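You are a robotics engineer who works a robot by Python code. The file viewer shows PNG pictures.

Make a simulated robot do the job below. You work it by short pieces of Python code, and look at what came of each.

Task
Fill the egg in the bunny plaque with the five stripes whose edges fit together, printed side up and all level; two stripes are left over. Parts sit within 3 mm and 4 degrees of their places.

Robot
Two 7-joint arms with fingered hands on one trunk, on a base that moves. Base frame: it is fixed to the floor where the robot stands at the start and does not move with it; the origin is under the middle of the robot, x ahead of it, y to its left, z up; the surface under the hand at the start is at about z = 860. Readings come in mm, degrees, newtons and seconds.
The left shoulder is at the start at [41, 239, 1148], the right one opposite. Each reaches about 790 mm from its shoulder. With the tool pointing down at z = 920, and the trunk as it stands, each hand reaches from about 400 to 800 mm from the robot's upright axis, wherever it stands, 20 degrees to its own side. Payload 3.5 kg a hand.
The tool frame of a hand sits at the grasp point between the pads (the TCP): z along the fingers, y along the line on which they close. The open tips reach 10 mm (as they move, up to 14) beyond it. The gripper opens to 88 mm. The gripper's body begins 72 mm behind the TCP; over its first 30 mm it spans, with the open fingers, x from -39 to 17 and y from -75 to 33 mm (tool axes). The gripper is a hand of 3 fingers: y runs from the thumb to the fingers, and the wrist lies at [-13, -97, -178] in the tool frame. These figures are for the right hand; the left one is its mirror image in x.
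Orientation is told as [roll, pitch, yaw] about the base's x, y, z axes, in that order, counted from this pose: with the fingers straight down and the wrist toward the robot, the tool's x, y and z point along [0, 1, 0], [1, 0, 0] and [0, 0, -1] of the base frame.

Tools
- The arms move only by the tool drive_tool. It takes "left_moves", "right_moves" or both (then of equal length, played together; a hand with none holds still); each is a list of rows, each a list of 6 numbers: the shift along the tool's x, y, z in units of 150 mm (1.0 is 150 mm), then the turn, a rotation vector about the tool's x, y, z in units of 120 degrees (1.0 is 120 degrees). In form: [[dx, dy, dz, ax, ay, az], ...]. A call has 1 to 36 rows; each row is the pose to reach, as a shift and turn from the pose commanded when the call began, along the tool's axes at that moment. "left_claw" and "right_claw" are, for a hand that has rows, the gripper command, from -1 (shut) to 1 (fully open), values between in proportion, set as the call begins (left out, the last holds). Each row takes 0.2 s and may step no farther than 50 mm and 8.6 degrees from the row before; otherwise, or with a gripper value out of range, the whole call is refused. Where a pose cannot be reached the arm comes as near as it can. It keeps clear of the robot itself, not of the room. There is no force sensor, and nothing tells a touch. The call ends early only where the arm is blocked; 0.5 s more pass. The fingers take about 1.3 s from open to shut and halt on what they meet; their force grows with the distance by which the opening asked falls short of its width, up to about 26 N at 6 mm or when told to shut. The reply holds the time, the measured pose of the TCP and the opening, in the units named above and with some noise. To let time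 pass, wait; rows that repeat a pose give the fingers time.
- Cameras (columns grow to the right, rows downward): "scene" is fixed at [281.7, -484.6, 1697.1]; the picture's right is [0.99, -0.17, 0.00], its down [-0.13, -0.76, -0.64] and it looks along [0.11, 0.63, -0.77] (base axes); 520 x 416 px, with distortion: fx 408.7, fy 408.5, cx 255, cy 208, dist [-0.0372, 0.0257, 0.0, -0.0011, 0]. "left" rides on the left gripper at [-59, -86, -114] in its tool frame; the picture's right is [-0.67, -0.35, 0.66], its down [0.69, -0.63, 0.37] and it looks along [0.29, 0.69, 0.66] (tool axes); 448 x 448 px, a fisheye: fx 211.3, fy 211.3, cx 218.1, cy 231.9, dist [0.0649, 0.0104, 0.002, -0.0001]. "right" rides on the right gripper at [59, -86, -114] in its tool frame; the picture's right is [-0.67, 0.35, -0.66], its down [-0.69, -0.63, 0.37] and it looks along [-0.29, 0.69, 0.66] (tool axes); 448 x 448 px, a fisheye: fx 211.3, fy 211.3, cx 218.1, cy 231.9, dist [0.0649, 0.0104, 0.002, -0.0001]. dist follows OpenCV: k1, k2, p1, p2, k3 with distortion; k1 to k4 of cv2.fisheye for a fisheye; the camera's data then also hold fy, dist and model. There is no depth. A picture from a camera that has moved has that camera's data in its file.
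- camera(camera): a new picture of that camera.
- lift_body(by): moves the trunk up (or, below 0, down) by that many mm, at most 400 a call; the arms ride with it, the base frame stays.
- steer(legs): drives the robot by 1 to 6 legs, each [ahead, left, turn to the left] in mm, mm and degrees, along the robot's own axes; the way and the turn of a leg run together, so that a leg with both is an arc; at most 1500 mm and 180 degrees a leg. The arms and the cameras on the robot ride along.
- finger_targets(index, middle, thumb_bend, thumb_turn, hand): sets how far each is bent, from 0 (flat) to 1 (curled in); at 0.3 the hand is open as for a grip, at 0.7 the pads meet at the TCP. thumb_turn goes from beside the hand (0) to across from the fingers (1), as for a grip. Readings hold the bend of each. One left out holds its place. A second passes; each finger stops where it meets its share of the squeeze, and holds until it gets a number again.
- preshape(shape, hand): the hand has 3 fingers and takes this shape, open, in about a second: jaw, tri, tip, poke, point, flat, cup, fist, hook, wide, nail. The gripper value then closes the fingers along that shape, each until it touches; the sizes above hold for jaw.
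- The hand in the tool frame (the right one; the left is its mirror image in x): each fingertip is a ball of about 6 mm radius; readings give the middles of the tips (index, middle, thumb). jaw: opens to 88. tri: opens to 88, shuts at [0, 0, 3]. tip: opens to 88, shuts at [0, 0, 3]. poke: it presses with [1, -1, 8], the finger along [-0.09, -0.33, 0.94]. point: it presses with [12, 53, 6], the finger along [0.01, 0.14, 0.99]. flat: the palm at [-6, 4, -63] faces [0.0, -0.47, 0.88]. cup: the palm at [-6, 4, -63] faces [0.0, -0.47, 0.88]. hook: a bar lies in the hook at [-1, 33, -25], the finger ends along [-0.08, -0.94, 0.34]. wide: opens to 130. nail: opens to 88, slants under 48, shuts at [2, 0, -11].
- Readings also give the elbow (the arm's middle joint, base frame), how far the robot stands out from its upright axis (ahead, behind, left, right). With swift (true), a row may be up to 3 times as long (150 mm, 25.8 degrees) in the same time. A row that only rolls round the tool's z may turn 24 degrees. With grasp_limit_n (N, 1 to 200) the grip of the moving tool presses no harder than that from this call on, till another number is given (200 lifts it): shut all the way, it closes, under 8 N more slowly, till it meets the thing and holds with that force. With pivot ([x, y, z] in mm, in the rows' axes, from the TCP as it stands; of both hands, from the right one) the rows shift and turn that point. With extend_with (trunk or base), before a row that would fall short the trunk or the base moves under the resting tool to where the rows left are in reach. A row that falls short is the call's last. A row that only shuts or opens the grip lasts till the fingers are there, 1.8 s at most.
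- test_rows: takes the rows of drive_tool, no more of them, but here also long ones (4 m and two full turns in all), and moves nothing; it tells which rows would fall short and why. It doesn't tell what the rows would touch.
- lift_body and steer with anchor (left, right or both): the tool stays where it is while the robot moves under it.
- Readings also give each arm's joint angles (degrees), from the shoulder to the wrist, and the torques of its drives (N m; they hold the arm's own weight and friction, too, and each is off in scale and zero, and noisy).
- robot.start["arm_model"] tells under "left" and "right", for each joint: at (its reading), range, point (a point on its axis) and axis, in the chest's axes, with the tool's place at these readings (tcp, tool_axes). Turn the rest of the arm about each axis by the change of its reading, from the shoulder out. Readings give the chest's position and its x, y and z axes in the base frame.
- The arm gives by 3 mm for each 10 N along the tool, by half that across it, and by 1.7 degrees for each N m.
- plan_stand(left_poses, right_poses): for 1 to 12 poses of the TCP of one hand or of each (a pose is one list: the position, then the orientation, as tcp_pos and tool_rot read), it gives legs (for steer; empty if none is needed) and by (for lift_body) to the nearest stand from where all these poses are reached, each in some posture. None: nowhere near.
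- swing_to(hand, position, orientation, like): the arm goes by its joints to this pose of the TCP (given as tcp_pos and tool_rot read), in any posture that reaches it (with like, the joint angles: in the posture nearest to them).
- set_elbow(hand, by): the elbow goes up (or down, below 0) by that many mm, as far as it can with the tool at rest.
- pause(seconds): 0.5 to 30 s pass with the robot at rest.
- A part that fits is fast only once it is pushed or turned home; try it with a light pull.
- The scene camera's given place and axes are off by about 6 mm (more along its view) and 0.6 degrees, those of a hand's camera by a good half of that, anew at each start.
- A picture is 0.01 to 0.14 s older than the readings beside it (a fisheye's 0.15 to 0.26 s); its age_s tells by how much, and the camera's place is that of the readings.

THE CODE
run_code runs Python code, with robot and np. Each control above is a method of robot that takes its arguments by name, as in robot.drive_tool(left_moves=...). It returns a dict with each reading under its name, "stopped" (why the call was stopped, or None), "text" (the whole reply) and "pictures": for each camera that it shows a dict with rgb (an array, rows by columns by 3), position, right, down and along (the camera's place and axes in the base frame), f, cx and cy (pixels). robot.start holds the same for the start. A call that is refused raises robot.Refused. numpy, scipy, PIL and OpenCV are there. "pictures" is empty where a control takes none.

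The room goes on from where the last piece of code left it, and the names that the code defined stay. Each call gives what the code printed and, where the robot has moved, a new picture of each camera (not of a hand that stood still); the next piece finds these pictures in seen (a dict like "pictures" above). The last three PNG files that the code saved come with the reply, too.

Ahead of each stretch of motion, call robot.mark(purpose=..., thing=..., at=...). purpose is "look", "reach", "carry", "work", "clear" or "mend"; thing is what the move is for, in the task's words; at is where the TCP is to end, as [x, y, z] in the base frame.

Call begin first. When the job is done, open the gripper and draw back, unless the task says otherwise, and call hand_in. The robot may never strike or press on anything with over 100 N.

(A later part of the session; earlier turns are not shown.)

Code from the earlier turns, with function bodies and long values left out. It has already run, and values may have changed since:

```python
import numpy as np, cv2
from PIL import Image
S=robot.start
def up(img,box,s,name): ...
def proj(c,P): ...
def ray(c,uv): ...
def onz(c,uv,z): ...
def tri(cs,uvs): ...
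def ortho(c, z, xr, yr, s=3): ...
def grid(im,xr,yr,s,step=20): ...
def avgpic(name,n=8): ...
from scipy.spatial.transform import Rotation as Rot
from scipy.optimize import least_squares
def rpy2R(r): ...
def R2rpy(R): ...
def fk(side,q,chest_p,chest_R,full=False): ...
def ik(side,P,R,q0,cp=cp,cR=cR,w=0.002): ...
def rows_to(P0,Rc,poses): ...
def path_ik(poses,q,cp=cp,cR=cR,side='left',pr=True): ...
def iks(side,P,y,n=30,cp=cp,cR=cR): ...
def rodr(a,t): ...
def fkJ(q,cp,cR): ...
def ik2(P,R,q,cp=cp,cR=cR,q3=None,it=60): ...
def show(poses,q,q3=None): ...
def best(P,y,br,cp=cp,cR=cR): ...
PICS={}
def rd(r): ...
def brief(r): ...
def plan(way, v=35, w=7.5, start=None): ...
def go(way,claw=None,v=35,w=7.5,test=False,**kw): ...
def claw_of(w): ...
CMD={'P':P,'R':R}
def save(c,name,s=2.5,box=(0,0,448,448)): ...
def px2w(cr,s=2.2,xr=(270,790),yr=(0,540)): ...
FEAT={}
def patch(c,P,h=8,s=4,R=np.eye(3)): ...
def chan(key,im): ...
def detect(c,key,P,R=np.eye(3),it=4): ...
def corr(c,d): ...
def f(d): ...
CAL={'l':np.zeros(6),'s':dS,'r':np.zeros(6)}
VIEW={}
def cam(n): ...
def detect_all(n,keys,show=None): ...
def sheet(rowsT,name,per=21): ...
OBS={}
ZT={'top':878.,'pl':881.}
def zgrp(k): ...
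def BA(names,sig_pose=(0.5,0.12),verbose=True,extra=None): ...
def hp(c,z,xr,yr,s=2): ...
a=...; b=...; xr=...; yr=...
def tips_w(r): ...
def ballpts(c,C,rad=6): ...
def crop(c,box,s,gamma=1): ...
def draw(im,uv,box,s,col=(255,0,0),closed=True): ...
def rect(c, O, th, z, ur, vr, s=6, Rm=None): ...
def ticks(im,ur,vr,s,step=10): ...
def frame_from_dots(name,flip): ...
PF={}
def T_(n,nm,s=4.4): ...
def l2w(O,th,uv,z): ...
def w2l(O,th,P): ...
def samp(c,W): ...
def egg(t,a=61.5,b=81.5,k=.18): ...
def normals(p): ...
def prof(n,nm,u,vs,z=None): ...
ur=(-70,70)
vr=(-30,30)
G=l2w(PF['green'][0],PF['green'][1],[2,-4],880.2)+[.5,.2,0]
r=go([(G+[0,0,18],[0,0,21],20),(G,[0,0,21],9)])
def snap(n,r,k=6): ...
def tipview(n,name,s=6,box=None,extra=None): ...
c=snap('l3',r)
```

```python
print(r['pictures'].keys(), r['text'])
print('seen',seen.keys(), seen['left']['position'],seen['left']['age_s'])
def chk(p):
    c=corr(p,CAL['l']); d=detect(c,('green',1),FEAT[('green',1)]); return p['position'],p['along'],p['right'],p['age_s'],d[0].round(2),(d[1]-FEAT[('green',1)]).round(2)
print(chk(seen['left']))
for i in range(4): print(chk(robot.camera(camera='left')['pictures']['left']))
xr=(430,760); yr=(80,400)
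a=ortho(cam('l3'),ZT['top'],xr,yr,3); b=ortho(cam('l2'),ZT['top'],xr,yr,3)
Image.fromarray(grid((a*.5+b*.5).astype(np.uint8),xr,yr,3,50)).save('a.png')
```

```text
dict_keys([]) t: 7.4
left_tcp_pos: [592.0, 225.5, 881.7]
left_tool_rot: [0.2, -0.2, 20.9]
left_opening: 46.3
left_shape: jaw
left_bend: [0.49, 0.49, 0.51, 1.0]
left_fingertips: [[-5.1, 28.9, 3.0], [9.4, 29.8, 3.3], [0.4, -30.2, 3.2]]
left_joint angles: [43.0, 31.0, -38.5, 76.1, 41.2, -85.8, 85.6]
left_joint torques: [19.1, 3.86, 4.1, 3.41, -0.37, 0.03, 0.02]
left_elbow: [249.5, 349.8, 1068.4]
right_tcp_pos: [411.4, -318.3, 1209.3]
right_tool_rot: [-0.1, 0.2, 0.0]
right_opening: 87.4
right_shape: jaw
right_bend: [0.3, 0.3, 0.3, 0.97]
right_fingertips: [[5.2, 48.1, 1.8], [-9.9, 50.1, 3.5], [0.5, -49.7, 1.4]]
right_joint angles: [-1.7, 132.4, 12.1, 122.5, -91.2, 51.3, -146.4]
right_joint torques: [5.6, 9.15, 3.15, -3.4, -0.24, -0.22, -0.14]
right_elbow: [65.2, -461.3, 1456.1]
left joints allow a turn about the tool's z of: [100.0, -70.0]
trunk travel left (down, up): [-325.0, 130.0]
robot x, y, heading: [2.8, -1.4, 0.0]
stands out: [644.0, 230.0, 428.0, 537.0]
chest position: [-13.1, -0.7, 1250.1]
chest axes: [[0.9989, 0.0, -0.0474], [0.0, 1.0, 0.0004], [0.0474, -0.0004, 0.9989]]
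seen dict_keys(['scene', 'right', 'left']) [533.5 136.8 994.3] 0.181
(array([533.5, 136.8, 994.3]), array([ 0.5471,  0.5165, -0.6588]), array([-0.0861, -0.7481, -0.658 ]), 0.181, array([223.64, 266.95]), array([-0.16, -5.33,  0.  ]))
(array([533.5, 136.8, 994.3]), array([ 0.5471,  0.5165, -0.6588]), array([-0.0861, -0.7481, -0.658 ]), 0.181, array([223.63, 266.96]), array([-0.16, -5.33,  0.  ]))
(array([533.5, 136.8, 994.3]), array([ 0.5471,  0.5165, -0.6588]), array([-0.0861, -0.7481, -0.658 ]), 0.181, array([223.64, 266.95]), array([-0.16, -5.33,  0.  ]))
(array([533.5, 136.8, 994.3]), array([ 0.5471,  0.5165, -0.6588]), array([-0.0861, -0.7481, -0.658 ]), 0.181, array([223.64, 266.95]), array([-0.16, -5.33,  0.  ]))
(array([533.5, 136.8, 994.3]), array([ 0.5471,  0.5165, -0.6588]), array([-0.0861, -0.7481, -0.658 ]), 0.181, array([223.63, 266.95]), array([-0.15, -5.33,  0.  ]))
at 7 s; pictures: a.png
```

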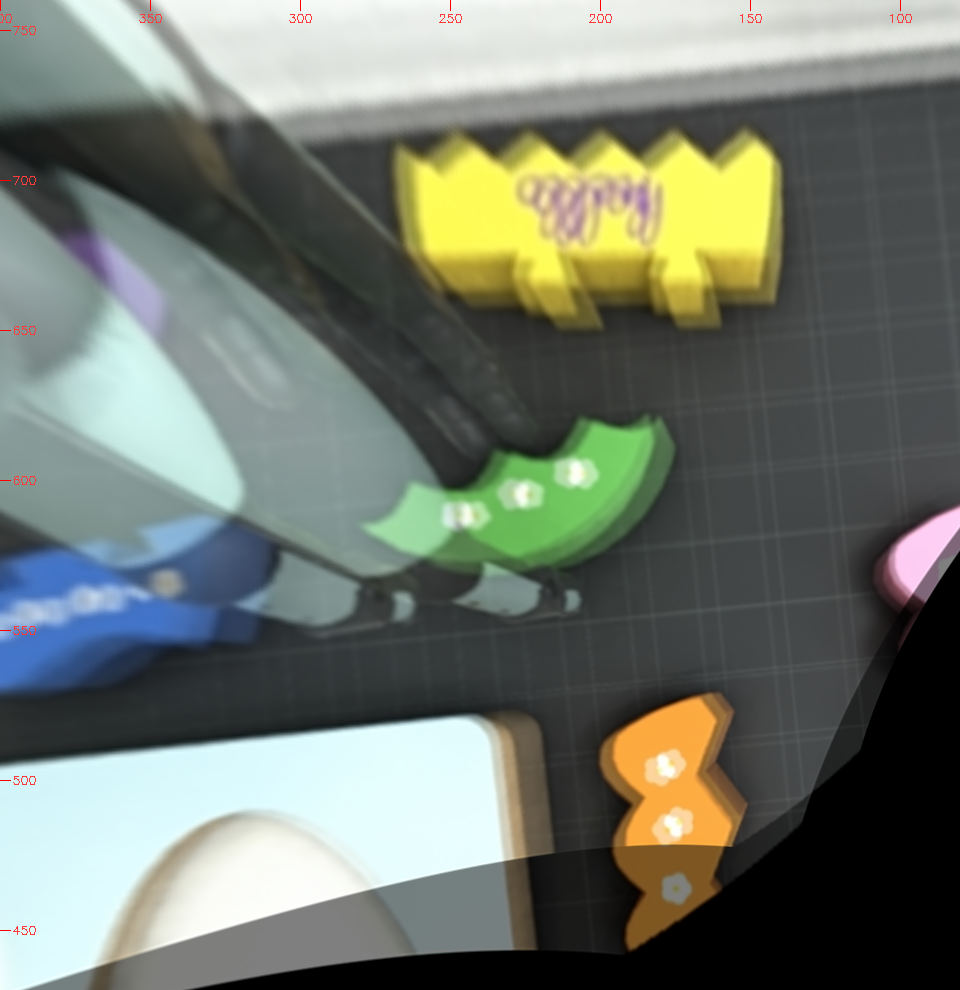

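```python
r=robot.pause(seconds=0.5); brief(r)
c=snap('l3',r,2)
P,R=rd(r); print((R.T@(PICS['l3']['position']-P)).round(2),PICS['l3']['position'],PICS['l3']['age_s'])
for k in FEAT:
    if k[0] in('orange','blue','green'):
        d=detect(c,k,FEAT[k]); 
        if d: print(k,d[0].round(2),(d[1]-FEAT[k]).round(2),d[2].round(0))
```

```text
t 7.9 stop None tcp [592.0, 225.4, 881.9] [0.2, -0.3, 20.9] open 46.3 tips [[-5.1, 28.9, 3.0], [9.4, 29.8, 3.3], [0.4, -30.2, 3.2]] q [43.0, 31.0, -38.5, 76.2, 41.2, -85.8, 85.6] chest [-13.1, -0.8, 1250.1]
[ -61.56  -85.8  -113.27] [533.4 136.7 994.5] 0.19
('blue', 3) [129.85 334.11] [ 0.56 -6.86  0.  ] 71.0
('blue', 4) [138.11 328.26] [ 0.58 -6.6   0.  ] 73.0
('green', 0) [205.16 283.43] [-0.1  -3.96  0.  ] 79.0
('green', 1) [222.83 267.4 ] [-0.15 -4.48  0.  ] 71.0
('green', 2) [241.16 250.01] [-0.35 -4.13  0.  ] 73.0
('orange', 0) [312.64 397.26] [ 1.61 -3.38  0.  ] 72.0
at 8 s; pictures: scene
```

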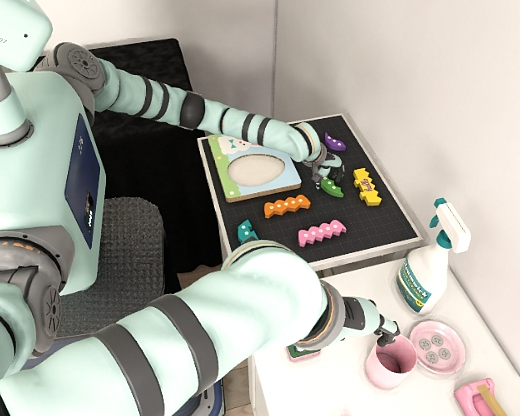

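```python
def orthoR(M):
    U,_,Vt=np.linalg.svd(M); return U@Vt
def camR(c): return orthoR(np.array([c['right'],c['down'],c['along']]).T)
Ms=[rd(PICS[n]['rd'])[1].T@camR(PICS[n]) for n in ['l0','l1','l2','l3']]
MR=orthoR(np.mean(Ms,0)); MP=np.array([-59.,-86.,-114.]); print(MR.round(3))
for M in Ms: print(np.degrees(Rot.from_matrix(M@MR.T).as_rotvec()).round(2))
CMDS={'l0':rd(S),'l1':(np.array([441.3,350.9,987.1]),rpy2R([0,0,8])),'l2':(np.array([580,250,925.]),rpy2R([0,0,20])),'l3':(CMD['P'],CMD['R'])}
def tool_est(n):
    p=PICS[n]; raw=p.setdefault('raw',(p['position'].copy(),camR(p)))
    Rp=raw[1]@MR.T; Pp=raw[0]-Rp@MP; Pr,Rr=rd(p['rd']); Pc,Rc=CMDS[n]
    return Pp,Rp,Pr,Rr,Pc,Rc
def rebase(n,w=(.2,.5,.3)):
    Pp,Rp,Pr,Rr,Pc,Rc=tool_est(n); P=w[0]*Pp+w[1]*Pr+w[2]*Pc; R=orthoR(w[0]*Rp+w[1]*Rr+w[2]*Rc)
    p=PICS[n]; p['tool']=(P,R); p['position']=P+R@MP; p['right'],p['down'],p['along']=(R@MR).T; VIEW[n]=np.zeros(6)
def tool_of(n):
    c=corr(PICS[n],VIEW[n]); R=camR(c)@MR.T; return c['position']-R@MP,R
for n in CMDS: rebase(n)
OBS['l3']={}
for k in [('blue',3),('blue',4),('green',1),('green',2),('orange',0)]:
    OBS['l3'][k]=detect(cam('l3'),k,FEAT[k]+[0,-2,0])[0]
def BA(names,sig_pose=(0.7,0.15),verbose=True):
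    keys=sorted({k for n in names for k in OBS[n] if sum(k in OBS[m] for m in names)>=2},key=str)
    ln=[n for n in names if n[0]!='s']; zs=sorted({zgrp(k) for k in keys})
    x0=np.r_[CAL['l'],CAL['s'],np.concatenate([VIEW.get(n,np.zeros(6)) for n in ln]),[ZT[z] for z in zs],np.concatenate([FEAT[k][:2] for k in keys])]
    iz=12+6*len(ln); ip=iz+len(zs); ki={k:i for i,k in enumerate(keys)}; zi=np.array([zs.index(zgrp(k)) for k in keys])
    prs=[(ki[(a,0)],ki[(a,j)],20*j) for a,j in [('blue',4),('orange',4),('pink',4),('green',2),('teal',3)] if (a,0) in ki and (a,j) in ki]
    idx={n:([ki[k] for k in OBS[n] if k in ki],np.array([OBS[n][k] for k in OBS[n] if k in ki])) for n in names}
    def f(x,det=False):
        Pw=np.c_[x[ip:].reshape(-1,2),x[iz:ip][zi]]; out=[]; dd={}
        for n in names:
            c=corr(PICS[n],x[6:12]) if n[0]=='s' else corr(corr(PICS[n],x[12+6*ln.index(n):18+6*ln.index(n)]),x[:6])
            e=proj(c,Pw[idx[n][0]])-idx[n][1]; out.append(e.ravel()/.12); dd[n]=(idx[n][0],e)
        out+= [x[:3]/3.,x[3:6]/.35,x[6:9]/8,x[9:12]/.6,(x[12:iz].reshape(-1,6)/np.repeat(sig_pose,3)).ravel(),[(np.linalg.norm(Pw[a]-Pw[b])-L)/.15 for a,b,L in prs]]
        return dd if det else np.concatenate(out)
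    s=least_squares(f,x0,loss='soft_l1',f_scale=2.,x_scale='jac',max_nfev=40); x=s.x
    sd=np.sqrt(np.diag(np.linalg.inv(s.jac.T@s.jac)))
    CAL['l']=x[:6]; CAL['s']=x[6:12]
    for i,n in enumerate(ln): VIEW[n]=x[12+6*i:18+6*i]
    for i,z in enumerate(zs): ZT[z]=x[iz+i]
    for k,i in ki.items(): FEAT[k]=np.r_[x[ip+2*i:ip+2*i+2],x[iz+zi[i]]]
    for k in FEAT: FEAT[k][2]=ZT[zgrp(k)]
    if verbose:
        print('calL',x[:6].round(2),sd[:6].round(2),'in tool',(MR@x[:3]).round(2)); print('calS',x[6:12].round(2),sd[6:12].round(2)); print({z:round(float(ZT[z]),2) for z in zs},sd[iz:ip].round(2))
        for n,(ks,e) in f(x,True).items():
            print(n,len(ks),'rms',np.sqrt((e**2).mean()).round(2),'max',np.abs(e).max().round(2),end=' ')
            if n[0]=='l':
                P,R=tool_of(n); Pp,Rp,Pr,Rr,Pc,Rc=tool_est(n); print(P.round(1),R2rpy(R).round(2),'pic',(Pp-P).round(1),'read',(Pr-P).round(1),'cmd',(Pc-P).round(1),end='')
            print()
BA(['s0','l0','l1','l2','l3'])
for nm,fl in [('green',0),('pink',0),('orange',0),('blue',1),('teal',1),('purple',1)]:
    PF[nm]=frame_from_dots(nm,fl); print(nm,np.round(PF[nm][0],1),np.round(PF[nm][1:],2))
def tips_v(n):
    P,R=tool_of(n); return P+np.array(PICS[n]['rd']['left_fingertips'])@R.T
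def tipview(n,name,s=6,box=None,extra=None):
    c=cam(n); tw=tips_v(n); box=np.array(box or [140,160,340,360]); im=crop(c,box,s,.8)
    for i in range(3): draw(im,ballpts(c,tw[i]),box,s)
    if extra is not None:
        for e in extra: draw(im,proj(c,e),box,s,(0,0,255))
    Image.fromarray(im).save(name)
tipview('l3','a.png',9,[170,210,290,330])
print(w2l(PF['green'][0],PF['green'][1],tips_v('l3')).round(1),(tips_v('l3')[:,2]-ZT['top']).round(1))
```

```text
[[-0.67   0.686  0.286]
 [-0.349 -0.63   0.694]
 [ 0.656  0.365  0.661]]
[-0.1   0.09 -0.04]
[-0.01 -0.03 -0.03]
[-0.04  0.01  0.07]
[ 0.15 -0.07  0.01]
calL [ 0.64 -0.46 -0.81 -0.06 -0.13  0.12] [2.48 2.51 2.46 0.14 0.1  0.14] in tool [-0.97 -0.5  -0.29]
calS [-4.61  2.07  0.23 -0.3  -0.42 -0.4 ] [4.14 2.8  3.16 0.07 0.13 0.14]
{'pl': 883.6, 'top': 878.62} [2.9  2.89]
s0 30 rms 0.04 max 0.11 
l0 30 rms 0.05 max 0.15 [ 309.2  416.7 1086.1] [-0.04  0.03 -0.06] pic [ 0.7 -1.2  0.4] read [ 0.2 -0.   0.3] cmd [ 0.2 -0.   0.3]
l1 22 rms 0.03 max 0.07 [441.9 350.7 987.2] [-0.13 -0.08  8.07] pic [ 0.7 -1.1  0.9] read [0.  0.4 0.1] cmd [-0.6  0.2 -0.1]
l2 10 rms 0.03 max 0.08 [580.2 249.3 925.1] [ 0.32 -0.05 19.9 ] pic [-0.5  0.2  0.7] read [-1.1  0.3 -0.1] cmd [-0.2  0.7 -0.1]
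l3 5 rms 0.02 max 0.04 [592.2 225.3 881.9] [ 0.07 -0.19 20.93] pic [ 0.7 -2.5 -1.1] read [-0.2  0.1 -0. ] cmd [ 0.9  0.7 -1.7]
green [597.1 229.5] [21.01 19.98]
pink [531.5  76.6] [-79.15  20.02]
orange [464.9 175. ] [-81.84  20.01]
blue [556.7 392.7] [-165.87   19.99]
teal [354.2  79.9] [-166.05   19.99]
purple [658.8 392.7] [-148.56   20.16]
[[  7.3  22.7]
 [ -7.2  23.7]
 [  1.7 -36.3]] [0.4 0.1 0. ]
at 8 s; pictures: a.png
```

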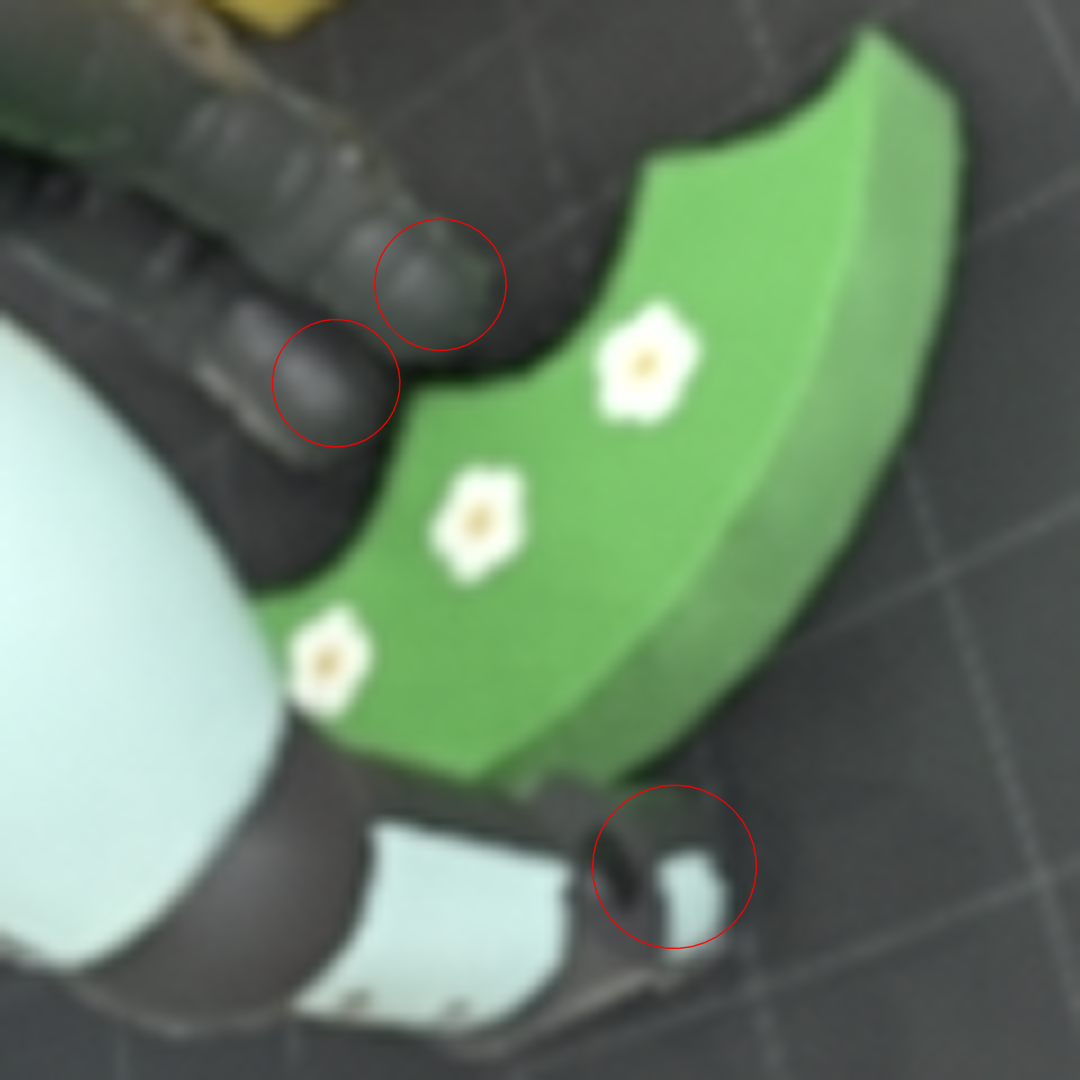

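```python
G=CMD['P']+l2w(np.zeros(2),21,[0,1.6],-4.5)
r=go([(G,[0,0,21])])
r=go([(G,[0,0,21])],claw=-1,grasp_limit_n=8)
def snap(n,r,k=3):
    PICS[n]=avgpic('left' if n[0]=='l' else 'scene',k); PICS[n]['rd']=r
    if n[0]=='l': CMDS[n]=(CMD['P'].copy(),CMD['R'].copy()); rebase(n,(.05,.85,.1))
    return cam(n)
c=snap('l4',r); tipview('l4','a.png',9,[170,210,290,330])
for k in FEAT:
    if k[0] in('orange','blue','green'):
        d=detect(c,k,FEAT[k]); 
        if d: print(k,d[0].round(2),(d[1]-FEAT[k]).round(2),d[2].round(0))
print(w2l(PF['green'][0],PF['green'][1],tips_v('l4')).round(1),(tips_v('l4')[:,2]-ZT['top']).round(1))
```

```text
t 8.4 stop None tcp [593.9, 225.4, 877.4] [0.2, -0.2, 20.9] open 46.3 tips [[-5.1, 28.9, 3.0], [9.4, 29.8, 3.3], [0.4, -30.2, 3.2]] q [43.1, 30.8, -38.8, 75.1, 40.7, -84.6, 85.2] chest [-13.0, -0.8, 1250.1]
  cmd [594.5 226.5 875.7] [ 0.  0. 21.] rows 1
t 9.7 stop None tcp [593.9, 225.6, 877.4] [0.2, -0.3, 20.9] open 25.4 tips [[-5.5, 19.1, 2.9], [8.5, 18.7, 2.5], [0.5, -20.6, 2.7]] q [43.1, 30.8, -38.8, 75.1, 40.7, -84.6, 85.2] chest [-13.0, -0.8, 1250.1]
  cmd [594.5 226.5 875.7] [ 0.  0. 21.] rows 1
('blue', 0) [107.26 348.63] [ 0.38 -1.16  0.  ] 76.0
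('blue', 1) [113.07 344.62] [ 0.34 -0.98  0.  ] 79.0
('blue', 2) [119.67 339.95] [ 0.3  -1.28  0.  ] 77.0
('blue', 3) [126.98 334.93] [ 0.27 -1.11  0.  ] 75.0
('blue', 4) [135.25 329.05] [ 0.31 -1.29  0.  ] 76.0
('green', 1) [221.05 270.85] [-2.88 -1.23  0.  ] 73.0
('green', 2) [239.55 252.4 ] [-2.38 -0.85  0.  ] 76.0
('orange', 0) [312.76 402.03] [ 0.52 -0.91  0.  ] 75.0
[[  7.9  14.8]
 [ -6.1  14.4]
 [  1.8 -24.9]] [-4.2 -3.8 -4.2]
at 10 s; pictures: scene, left, a.png
```

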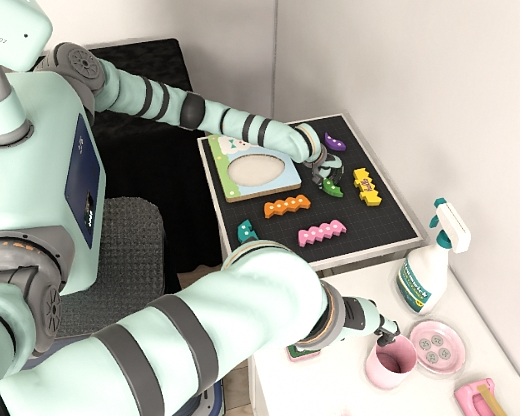

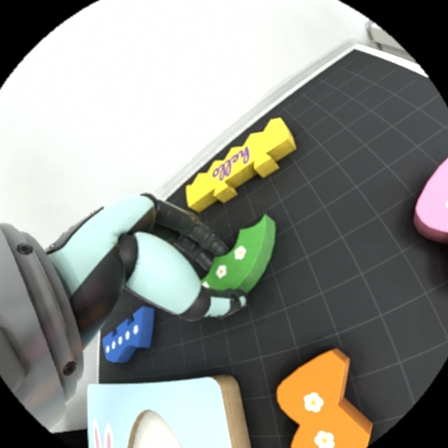

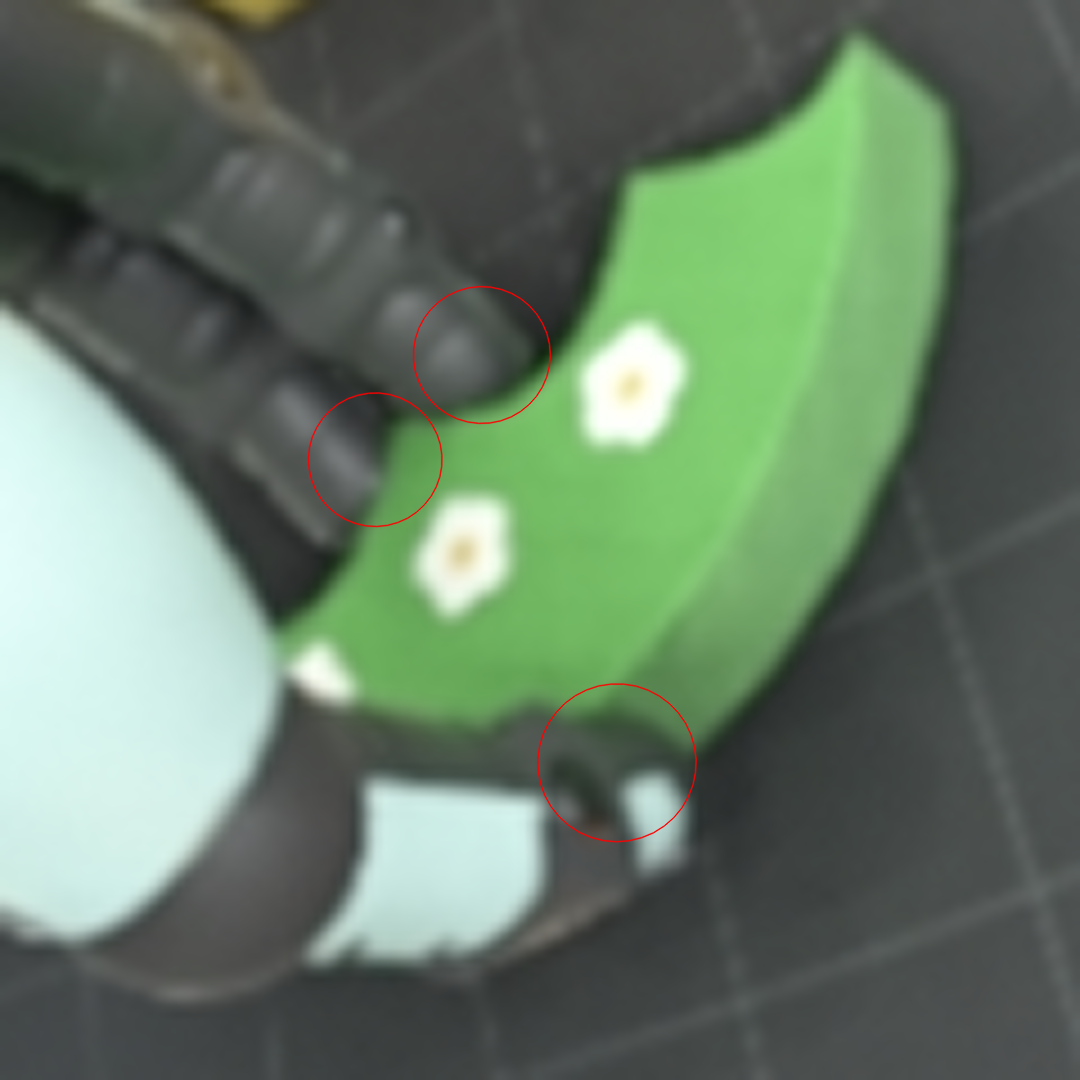

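```python
robot.mark(purpose='carry',thing='green stripe',at=[345,302,892])
r=go([(G+[0,0,8],[0,0,21],8),(G+[-6,2,30],[0,0,20],11)])
c=snap('l5',r); tipview('l5','a.png',9,[170,210,290,330])
def inhand(n):  # camera pose in the tool frame
    c=dict(PICS[n]); c['position']=MP.copy(); c['right'],c['down'],c['along']=MR.T; return corr(c,CAL['l'])
for n in ['l4','l5']:
    ch=inhand(n)
    for k,uv in [(('green',1),(221.05,270.85)),(('green',2),(239.55,252.4))]:
        d=detect(ch,k,onz(ch,np.array(uv),-1.2)); print(n,k,d[0].round(2),d[1].round(2))
```

```text
t 11.0 stop None tcp [588.5, 226.7, 906.5] [0.1, -0.2, 19.9] open 15.9 tips [[-5.2, 12.0, 2.8], [8.9, 13.7, 3.1], [-1.4, -9.4, 0.6]] q [42.9, 32.7, -36.3, 81.0, 44.5, -90.7, 85.4] chest [-13.1, -0.8, 1250.1]
  cmd [588.5 228.5 905.7] [ 0.  0. 20.] rows 4
l4 ('green', 1) [221.05 270.85] [ 2.35  1.29 -1.2 ]
l4 ('green', 2) [239.55 252.4 ] [-17.48   2.05  -1.2 ]
l5 ('green', 1) [220.28 277.55] [ 5.34 -2.75 -1.2 ]
Traceback (most recent call last):
  File "code25", line 10, in <module>
    d=detect(ch,k,onz(ch,np.array(uv),-1.2)); print(n,k,d[0].round(2),d[1].round(2))
                                                        ~^^^
TypeError: 'NoneType' object is not subscriptable
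at 11 s; pictures: scene, left, a.png
```

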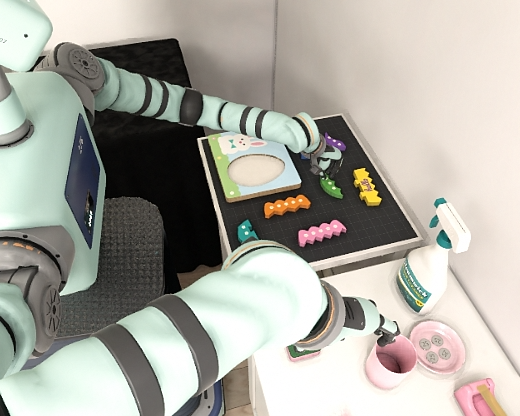

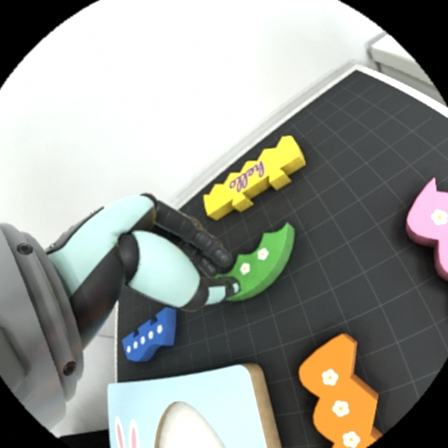

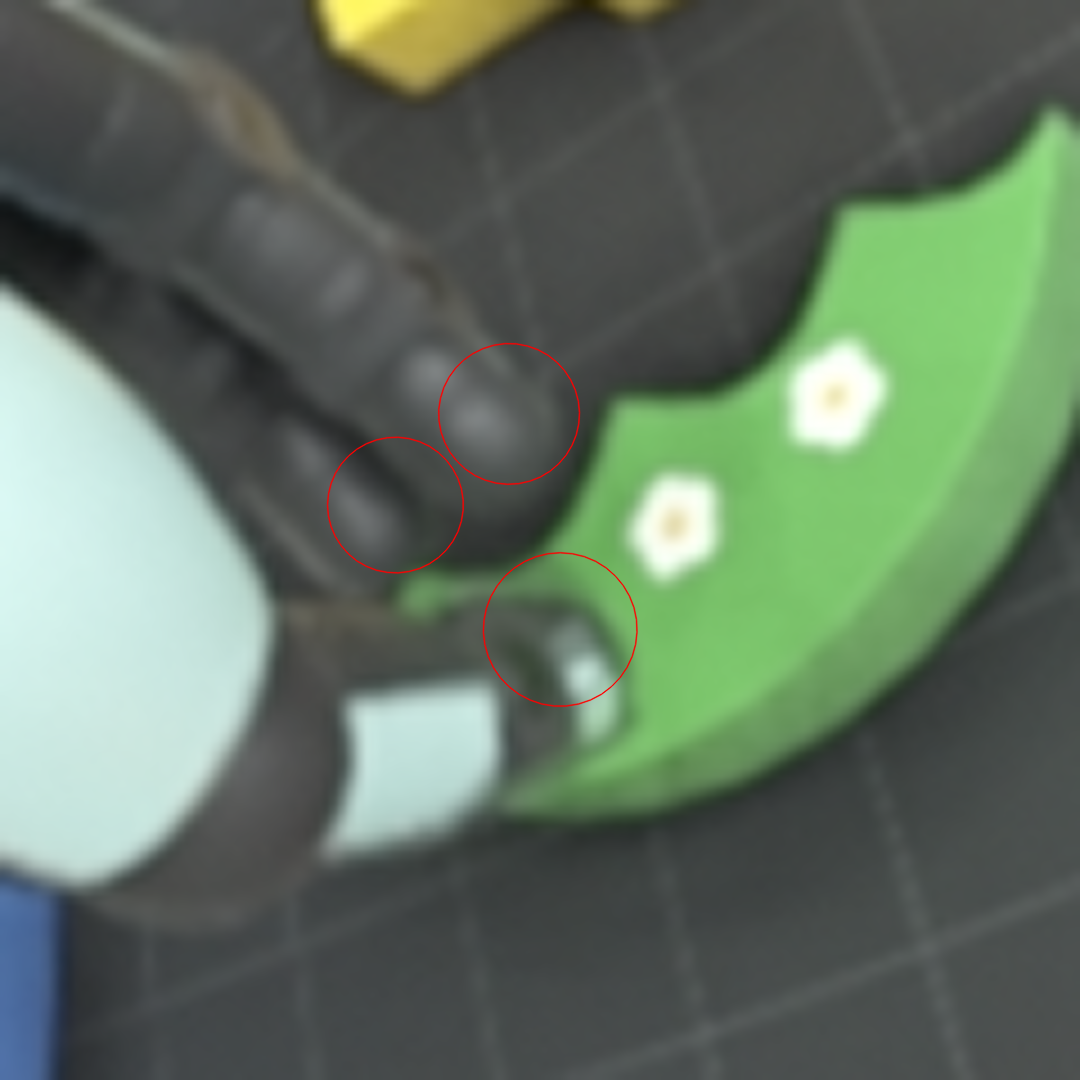

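```python
def pnp(n,keys,sig_pose=(0.7,0.15),redetect=True,verbose=True,shift=None):
    if redetect:
        OBS[n]={}
        for k in keys:
            d=detect(cam(n),k,FEAT[k]+(shift if shift is not None else 0))
            if d and (k[0]=='pl' or 60<d[2]<100): OBS[n][k]=d[0]
    ks=list(OBS[n]); Pw=np.array([FEAT[k] for k in ks]); uv=np.array([OBS[n][k] for k in ks])
    def f(x): return np.r_[(proj(corr(corr(PICS[n],x),CAL['l']),Pw)-uv).ravel()/.12,x/np.repeat(sig_pose,3)]
    s=least_squares(f,np.zeros(6),loss='soft_l1',f_scale=2.); VIEW[n]=s.x
    P,R=tool_of(n); Pr,Rr=rd(PICS[n]['rd'])
    if verbose: print(n,ks,'res',np.abs(s.fun[:-6]*.12).max().round(2),'tool',P.round(1),R2rpy(R).round(2),'read-',(Pr-P).round(1))
pnp('l5',[k for k in FEAT if k[0] in('orange','blue','pink')])
pnp('l4',[k for k in FEAT if k[0] in('orange','blue')])
for n in ['l4','l5']:
  for i in (1,2):
    d=detect(cam(n),('green',i),FEAT[('green',i)]+[-3,0,0]); print(n,i,d[1].round(2),w2l(PF['green'][0],PF['green'][1],d[1]).round(2),d[2])
# overlay of the tips for a camera that sits farther along its ray
def tips_overlay(names,offs,fn):
    rowsI=[]
    for n in names:
        ims=[]; t=np.array(PICS[n]['rd']['left_fingertips'])
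        for grp in ([0,1],[2]):
            c0=inhand(n); m=proj(c0,t[grp].mean(0)).round().astype(int); box=np.array([m[0]-34,m[1]-22,m[0]+22,m[1]+20]); im=crop(c0,box,9,.6)
            for o,col in zip(offs,[(255,0,0),(0,255,255)]):
                c=dict(c0); c['position']=MP+o
                for i in grp: draw(im,ballpts(c,t[i]),box,9,col)
            ims.append(im)
        rowsI.append(np.hstack(ims))
    Image.fromarray(np.vstack(rowsI)).save(fn)
tips_overlay(['l0','l1','l4'],[MR@CAL['l'][:3],np.array([0.5,2.5,5.5])],'a.png')
```

```text
l5 [('blue', 0), ('blue', 1), ('blue', 2), ('blue', 3), ('blue', 4), ('orange', 0), ('orange', 1)] res 0.06 tool [587.9 227.3 907.4] [ 0.21 -0.19 19.9 ] read- [ 0.6 -0.6 -0.9]
l4 [('blue', 0), ('blue', 1), ('blue', 2), ('blue', 3), ('blue', 4), ('orange', 0)] res 0.07 tool [593.5 226.6 877.5] [ 0.15 -0.23 20.89] read- [ 0.4 -1.  -0.1]
l4 1 [593.93 229.26 878.62] [-0.89 -3.08] 73.25362
l4 2 [601.68 210.96 878.62] [18.97 -2.41] 76.07589
l5 1 [598.   227.95 878.62] [1.79 0.25] 74.939865
l5 2 [603.46 208.76 878.62] [21.66 -1.53] 76.95892
at 11 s; pictures: a.png
```

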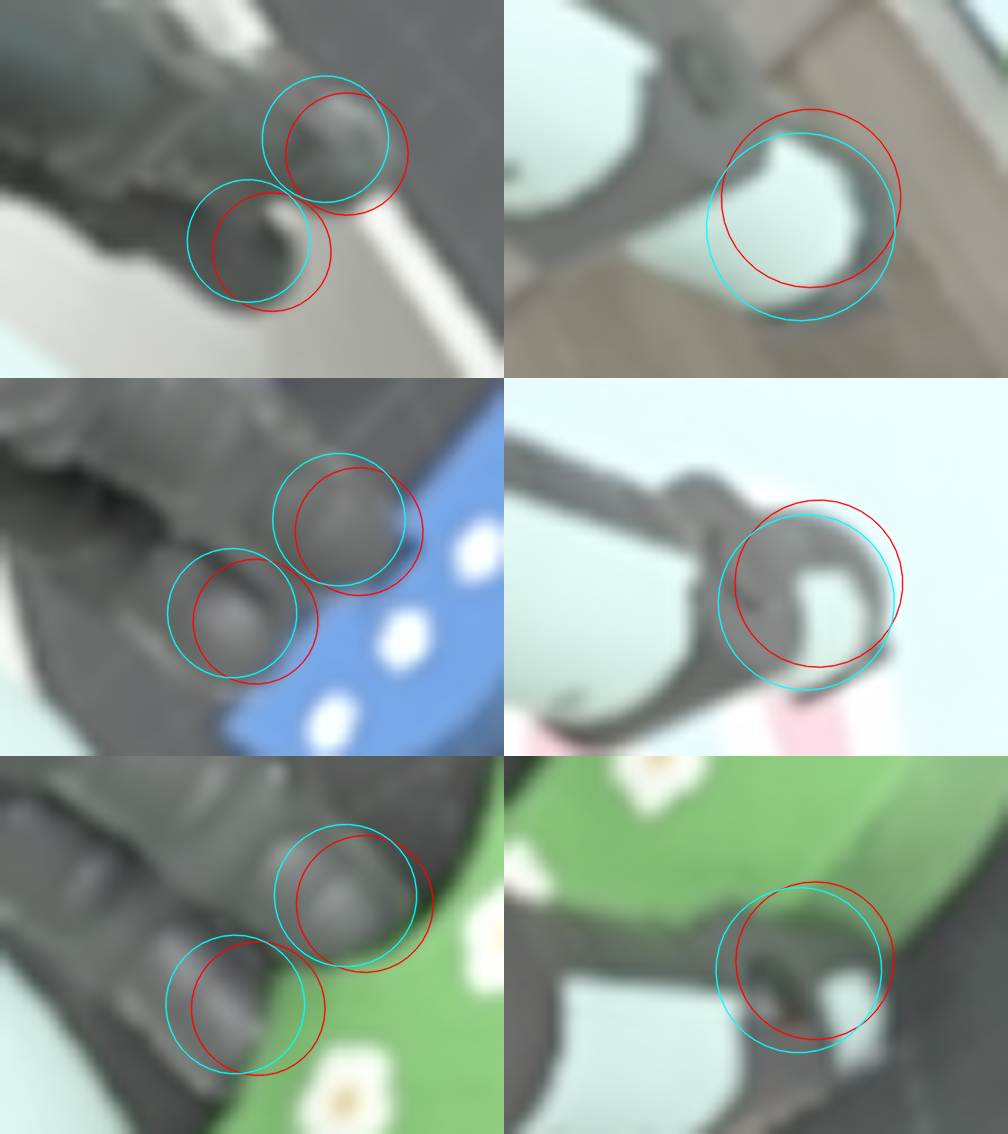

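```python
HE0=np.array([0,2,4.5]); HES=np.array([1.2,1.2,1.2])
def BA(names,sig_pose=(0.55,0.15),verbose=True):
    keys=sorted({k for n in names for k in OBS[n] if sum(k in OBS[m] for m in names)>=2},key=str)
    ln=[n for n in names if n[0]!='s']; zs=sorted({zgrp(k) for k in keys})
    x0=np.r_[CAL['l'],CAL['s'],np.concatenate([VIEW.get(n,np.zeros(6)) for n in ln]),[ZT[z] for z in zs],np.concatenate([FEAT[k][:2] for k in keys])]
    iz=12+6*len(ln); ip=iz+len(zs); ki={k:i for i,k in enumerate(keys)}; zi=np.array([zs.index(zgrp(k)) for k in keys])
    prs=[(ki[(a,0)],ki[(a,j)],20*j) for a,j in [('blue',4),('orange',4),('pink',4),('green',2),('teal',3)] if (a,0) in ki and (a,j) in ki]
    idx={n:([ki[k] for k in OBS[n] if k in ki],np.array([OBS[n][k] for k in OBS[n] if k in ki])) for n in names}
    def f(x,det=False):
        Pw=np.c_[x[ip:].reshape(-1,2),x[iz:ip][zi]]; out=[]; dd={}
        for n in names:
            c=corr(PICS[n],x[6:12]) if n[0]=='s' else corr(corr(PICS[n],x[12+6*ln.index(n):18+6*ln.index(n)]),x[:6])
            e=proj(c,Pw[idx[n][0]])-idx[n][1]; out.append(e.ravel()/.12); dd[n]=(idx[n][0],e)
        out+= [(MR@x[:3]-HE0)/HES,x[3:6]/.35,x[6:9]/8,x[9:12]/.6,(x[12:iz].reshape(-1,6)/np.repeat(sig_pose,3)).ravel(),[(np.linalg.norm(Pw[a]-Pw[b])-L)/.15 for a,b,L in prs]]
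        return dd if det else np.concatenate(out)
    s=least_squares(f,x0,loss='soft_l1',f_scale=3.,x_scale='jac',max_nfev=30); x=s.x
    sd=np.sqrt(np.diag(np.linalg.inv(s.jac.T@s.jac)))
    CAL['l']=x[:6]; CAL['s']=x[6:12]
    for i,n in enumerate(ln): VIEW[n]=x[12+6*i:18+6*i]
    for i,z in enumerate(zs): ZT[z]=x[iz+i]
    for k,i in ki.items(): FEAT[k]=np.r_[x[ip+2*i:ip+2*i+2],x[iz+zi[i]]]
    for k in FEAT: FEAT[k][2]=ZT[zgrp(k)]
    if verbose:
        print('calL rot',x[3:6].round(2),'in tool',(MR@x[:3]).round(2),sd[:3].round(2)); print('calS',x[6:12].round(2)); print({z:round(float(ZT[z]),2) for z in zs},sd[iz:ip].round(2))
        for n,(ks,e) in f(x,True).items():
            print(n,len(ks),'rms',np.sqrt((e**2).mean()).round(2),'max',np.abs(e).max().round(2),end=' ')
            if n[0]=='l':
                P,R=tool_of(n); Pp,Rp,Pr,Rr,Pc,Rc=tool_est(n); print(P.round(1),R2rpy(R).round(2),'read',(Pr-P).round(1),'cmd',(Pc-P).round(1),end='')
            print()
gobs={i:detect(cam('l5'),('green',i),FEAT[('green',i)])[0] for i in (1,2)}
for n in ['l1','l2','l3']: rebase(n,(.05,.85,.1))
NAMES=['s0','l0','l1','l2','l3','l4','l5']
BA(NAMES)
for nm,fl in [('green',0),('pink',0),('orange',0),('blue',1),('teal',1),('purple',1)]:
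    PF[nm]=frame_from_dots(nm,fl); print(nm,np.round(PF[nm][0],1),np.round(PF[nm][1:],2))
g1,g2=[onz(cam('l5'),gobs[i],ZT['top']) for i in (1,2)]; d=g2-g1
PF['green']=(g1[:2],np.degrees(np.arctan2(d[0],-d[1])),np.linalg.norm(d)); print(PF['green'])
```

```text
calL rot [-0.07 -0.13  0.11] in tool [-0.41  1.65  4.34] [1.14 1.16 1.13]
calS [-2.53  4.22  4.98 -0.29 -0.43 -0.42]
{'pl': 878.87, 'top': 873.85} [1.27 1.25]
s0 30 rms 0.04 max 0.11 
l0 30 rms 0.05 max 0.15 [ 309.1  417.  1086. ] [-0.02  0.05 -0.05] read [ 0.3 -0.3  0.4] cmd [ 0.3 -0.3  0.4]
l1 22 rms 0.03 max 0.07 [441.8 350.8 987.1] [-0.13 -0.08  8.07] read [0.1 0.3 0.2] cmd [-0.5  0.1  0. ]
l2 10 rms 0.03 max 0.06 [580.3 249.1 924.9] [ 0.3 -0.1 19.9] read [-1.2  0.5  0.1] cmd [-0.3  0.9  0.1]
l3 5 rms 0.02 max 0.03 [592.3 225.1 881.8] [ 0.04 -0.27 20.92] read [-0.3  0.3  0.1] cmd [ 0.7  0.9 -1.6]
l4 6 rms 0.03 max 0.06 [593.7 226.3 877.3] [ 0.16 -0.23 20.89] read [ 0.2 -0.7  0.1] cmd [ 0.8  0.3 -1.6]
l5 7 rms 0.02 max 0.05 [588.  227.  907.2] [ 0.22 -0.19 19.9 ] read [ 0.5 -0.3 -0.7] cmd [ 0.5  1.5 -1.5]
green [599.1 230.6] [21.03 19.97]
pink [533.5  77.7] [-79.12  20.02]
orange [466.9 176. ] [-81.81  20.01]
blue [558.6 393.7] [-165.88   20.  ]
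teal [356.2  80.8] [-166.03   19.99]
purple [660.7 393.7] [-148.54   20.16]
(array([599.92419343, 228.96774187]), np.float64(15.891999404471493), np.float64(19.94158085831793))
at 11 s; pictures: none, as the robot has not moved
```

```python
robot.mark(purpose='mend',thing='green stripe',at=[597,226,871])
G=l2w(PF['green'][0],PF['green'][1],[2,-4],871.2)+[.7,.9,-1.6]
r=go([(G+[0,0,22],[0,0,16],7),(G,[0,0,16],8)],claw=claw_of(46))
c=snap('l6',r); pnp('l6',[k for k in FEAT if k[0] in('orange','blue')]); tipview('l6','a.png',9,[170,210,290,330])
print(w2l(PF['green'][0],PF['green'][1],tips_v('l6')).round(1),(tips_v('l6')[:,2]-ZT['top']).round(1))
```

```text
t 12.9 stop None tcp [595.7, 227.1, 870.9] [0.3, 0.0, 16.2] open 45.7 tips [[-5.1, 28.9, 3.8], [9.2, 28.8, 2.7], [-1.3, -30.4, 3.1]] q [43.1, 31.2, -39.1, 73.6, 41.0, -79.7, 78.6] chest [-13.2, -0.8, 1250.1]
  cmd [597.3 226.8 869.6] [ 0.  0. 16.] rows 6
l6 [('blue', 0), ('blue', 1), ('blue', 2), ('blue', 3), ('blue', 4), ('orange', 0)] res 0.1 tool [596.3 225.9 872. ] [ 0.38 -0.1  16.25] read- [-0.6  1.2 -1.1]
[[  6.9  24.6]
 [ -7.4  24.4]
 [  3.5 -34.7]] [-5.7 -4.5 -5. ]
at 13 s; pictures: scene, left, a.png
```

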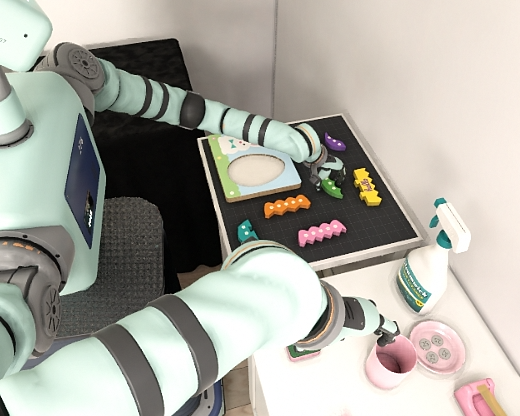

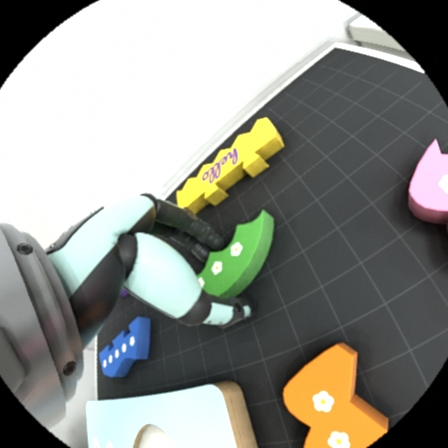

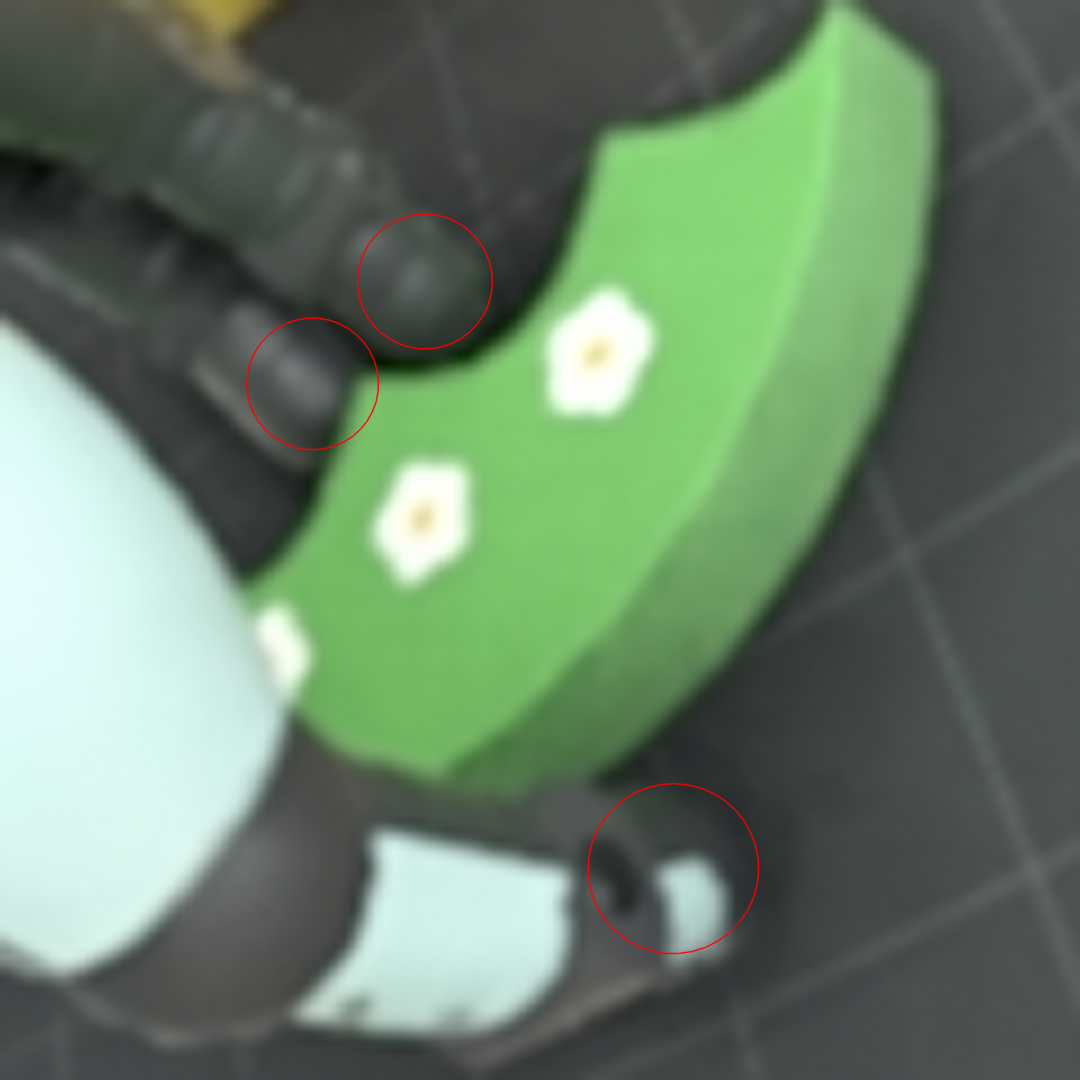

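```python
r=go([(G,[0,0,16])],claw=-1,grasp_limit_n=8)
c=snap('l7',r); pnp('l7',[k for k in FEAT if k[0] in('orange','blue')]); tipview('l7','a.png',9,[170,210,290,330])
print(w2l(PF['green'][0],PF['green'][1],tips_v('l7')).round(1),(tips_v('l7')[:,2]-ZT['top']).round(1))
for i,u in ((1,0),(2,20)):
    d=detect(c,('green',i),l2w(PF['green'][0],PF['green'][1],[u,0],ZT['top'])); print(i,d[0].round(2),w2l(PF['green'][0],PF['green'][1],d[1]).round(2),d[2])
```

```text
t 14.2 stop None tcp [596.0, 227.0, 871.1] [0.5, -0.1, 16.3] open 24.8 tips [[-5.0, 17.8, 3.1], [9.7, 18.1, 2.5], [-0.1, -21.0, 2.8]] q [43.1, 31.2, -39.1, 73.6, 41.0, -79.8, 78.6] chest [-13.1, -0.9, 1250.1]
  cmd [597.3 226.8 869.6] [ 0.  0. 16.] rows 1
l7 [('blue', 0), ('blue', 1), ('blue', 2), ('blue', 3), ('blue', 4), ('orange', 0)] res 0.06 tool [597.  226.4 871.2] [ 0.43 -0.16 16.26] read- [-1.   0.6 -0.1]
[[  6.6  14.3]
 [ -8.1  14.5]
 [  1.9 -24.5]] [-5.7 -5.  -5.5]
1 [215.7  269.17] [-1.85 -1.27] 75.605576
2 [234.49 249.91] [18.02 -0.34] 78.409004
at 14 s; pictures: scene, left, a.png
```

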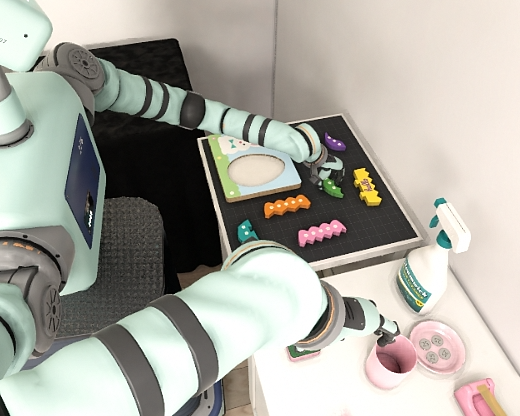

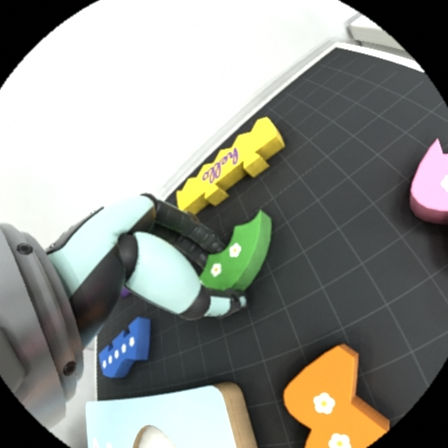

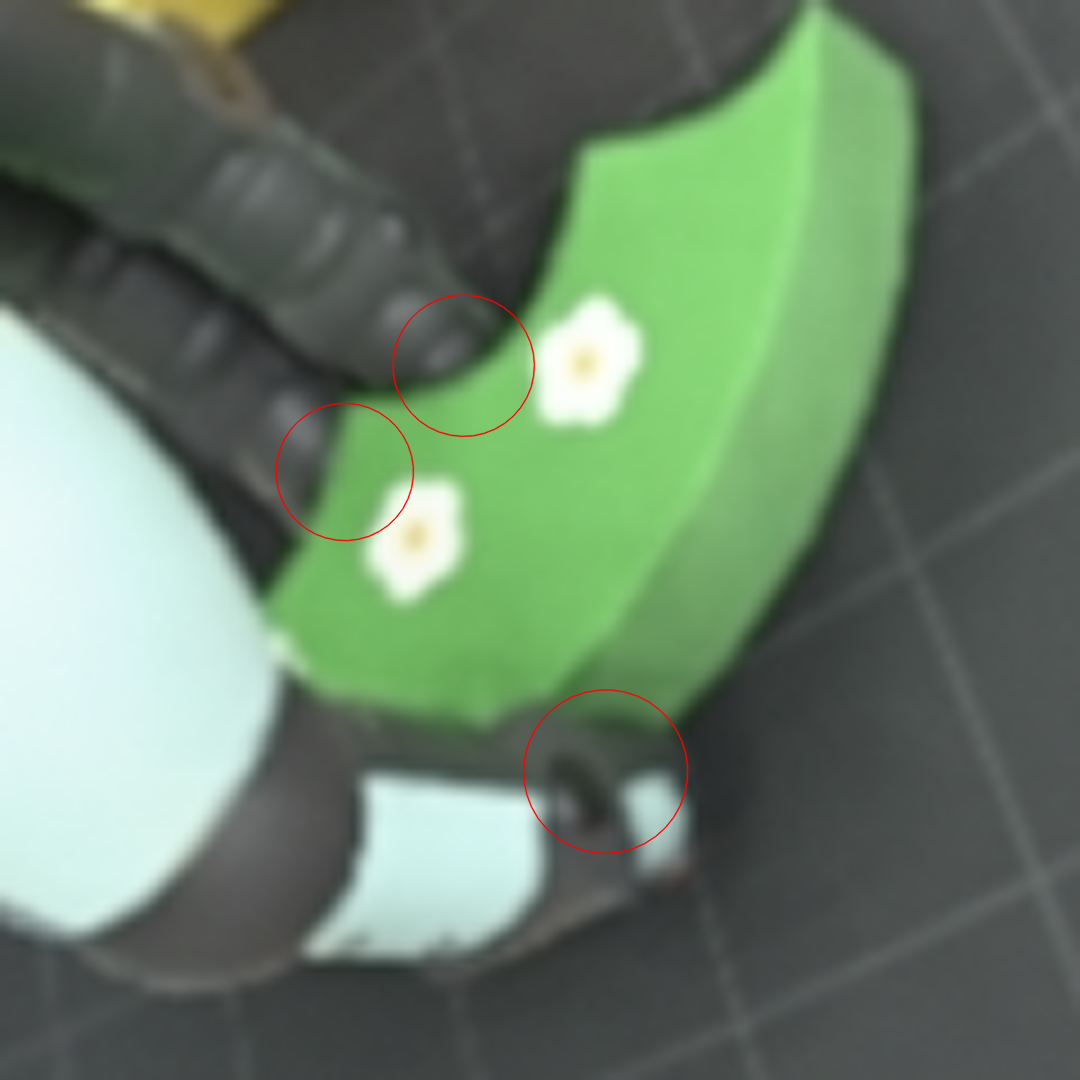

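```python
robot.mark(purpose='carry',thing='green stripe',at=[348,302,887])
r=go([(G+[0,0,8],[0,0,16],4),(G+[-4,2,32],[0,0,15.5],8.5)])
c=snap('l8',r); pnp('l8',[k for k in FEAT if k[0] in('orange','blue')]); tipview('l8','a.png',9,[170,210,290,330])
for n in ['l7','l8']:
    ch=inhand(n)
    for k,uv in [(('green',1),(215.7,269.17)),(('green',2),(234.49,249.91))]:
        d=detect(ch,k,onz(ch,np.array(uv),-2.6)); print(n,k,d and (d[0].round(2),d[1].round(2)))
```

```text
t 15.7 stop None tcp [591.9, 227.6, 902.1] [0.0, -0.3, 15.4] open 26.5 tips [[-5.7, 18.3, 3.8], [8.5, 18.8, 3.3], [0.1, -20.8, 1.6]] q [43.7, 34.4, -37.9, 79.9, 45.9, -85.3, 79.9] chest [-13.0, -1.2, 1249.2]
  cmd [593.3 228.8 901.6] [ 0.   0.  15.5] rows 5
l8 [('blue', 0), ('blue', 1), ('blue', 2), ('blue', 3), ('blue', 4), ('orange', 0), ('orange', 1)] res 0.11 tool [593.4 228.  902.1] [ 1.000e-02 -3.900e-01  1.557e+01] read- [-1.5 -0.4 -0. ]
l7 ('green', 1) (array([215.7 , 269.17]), array([ 2.95,  3.12, -2.6 ]))
l7 ('green', 2) (array([234.49, 249.91]), array([-16.91,   4.05,  -2.6 ]))
l8 ('green', 1) (array([214.5 , 267.81]), array([ 3.39,  4.8 , -2.6 ]))
l8 ('green', 2) (array([233.08, 248.52]), array([-16.52,   5.82,  -2.6 ]))
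at 16 s; pictures: scene, left, a.png
```

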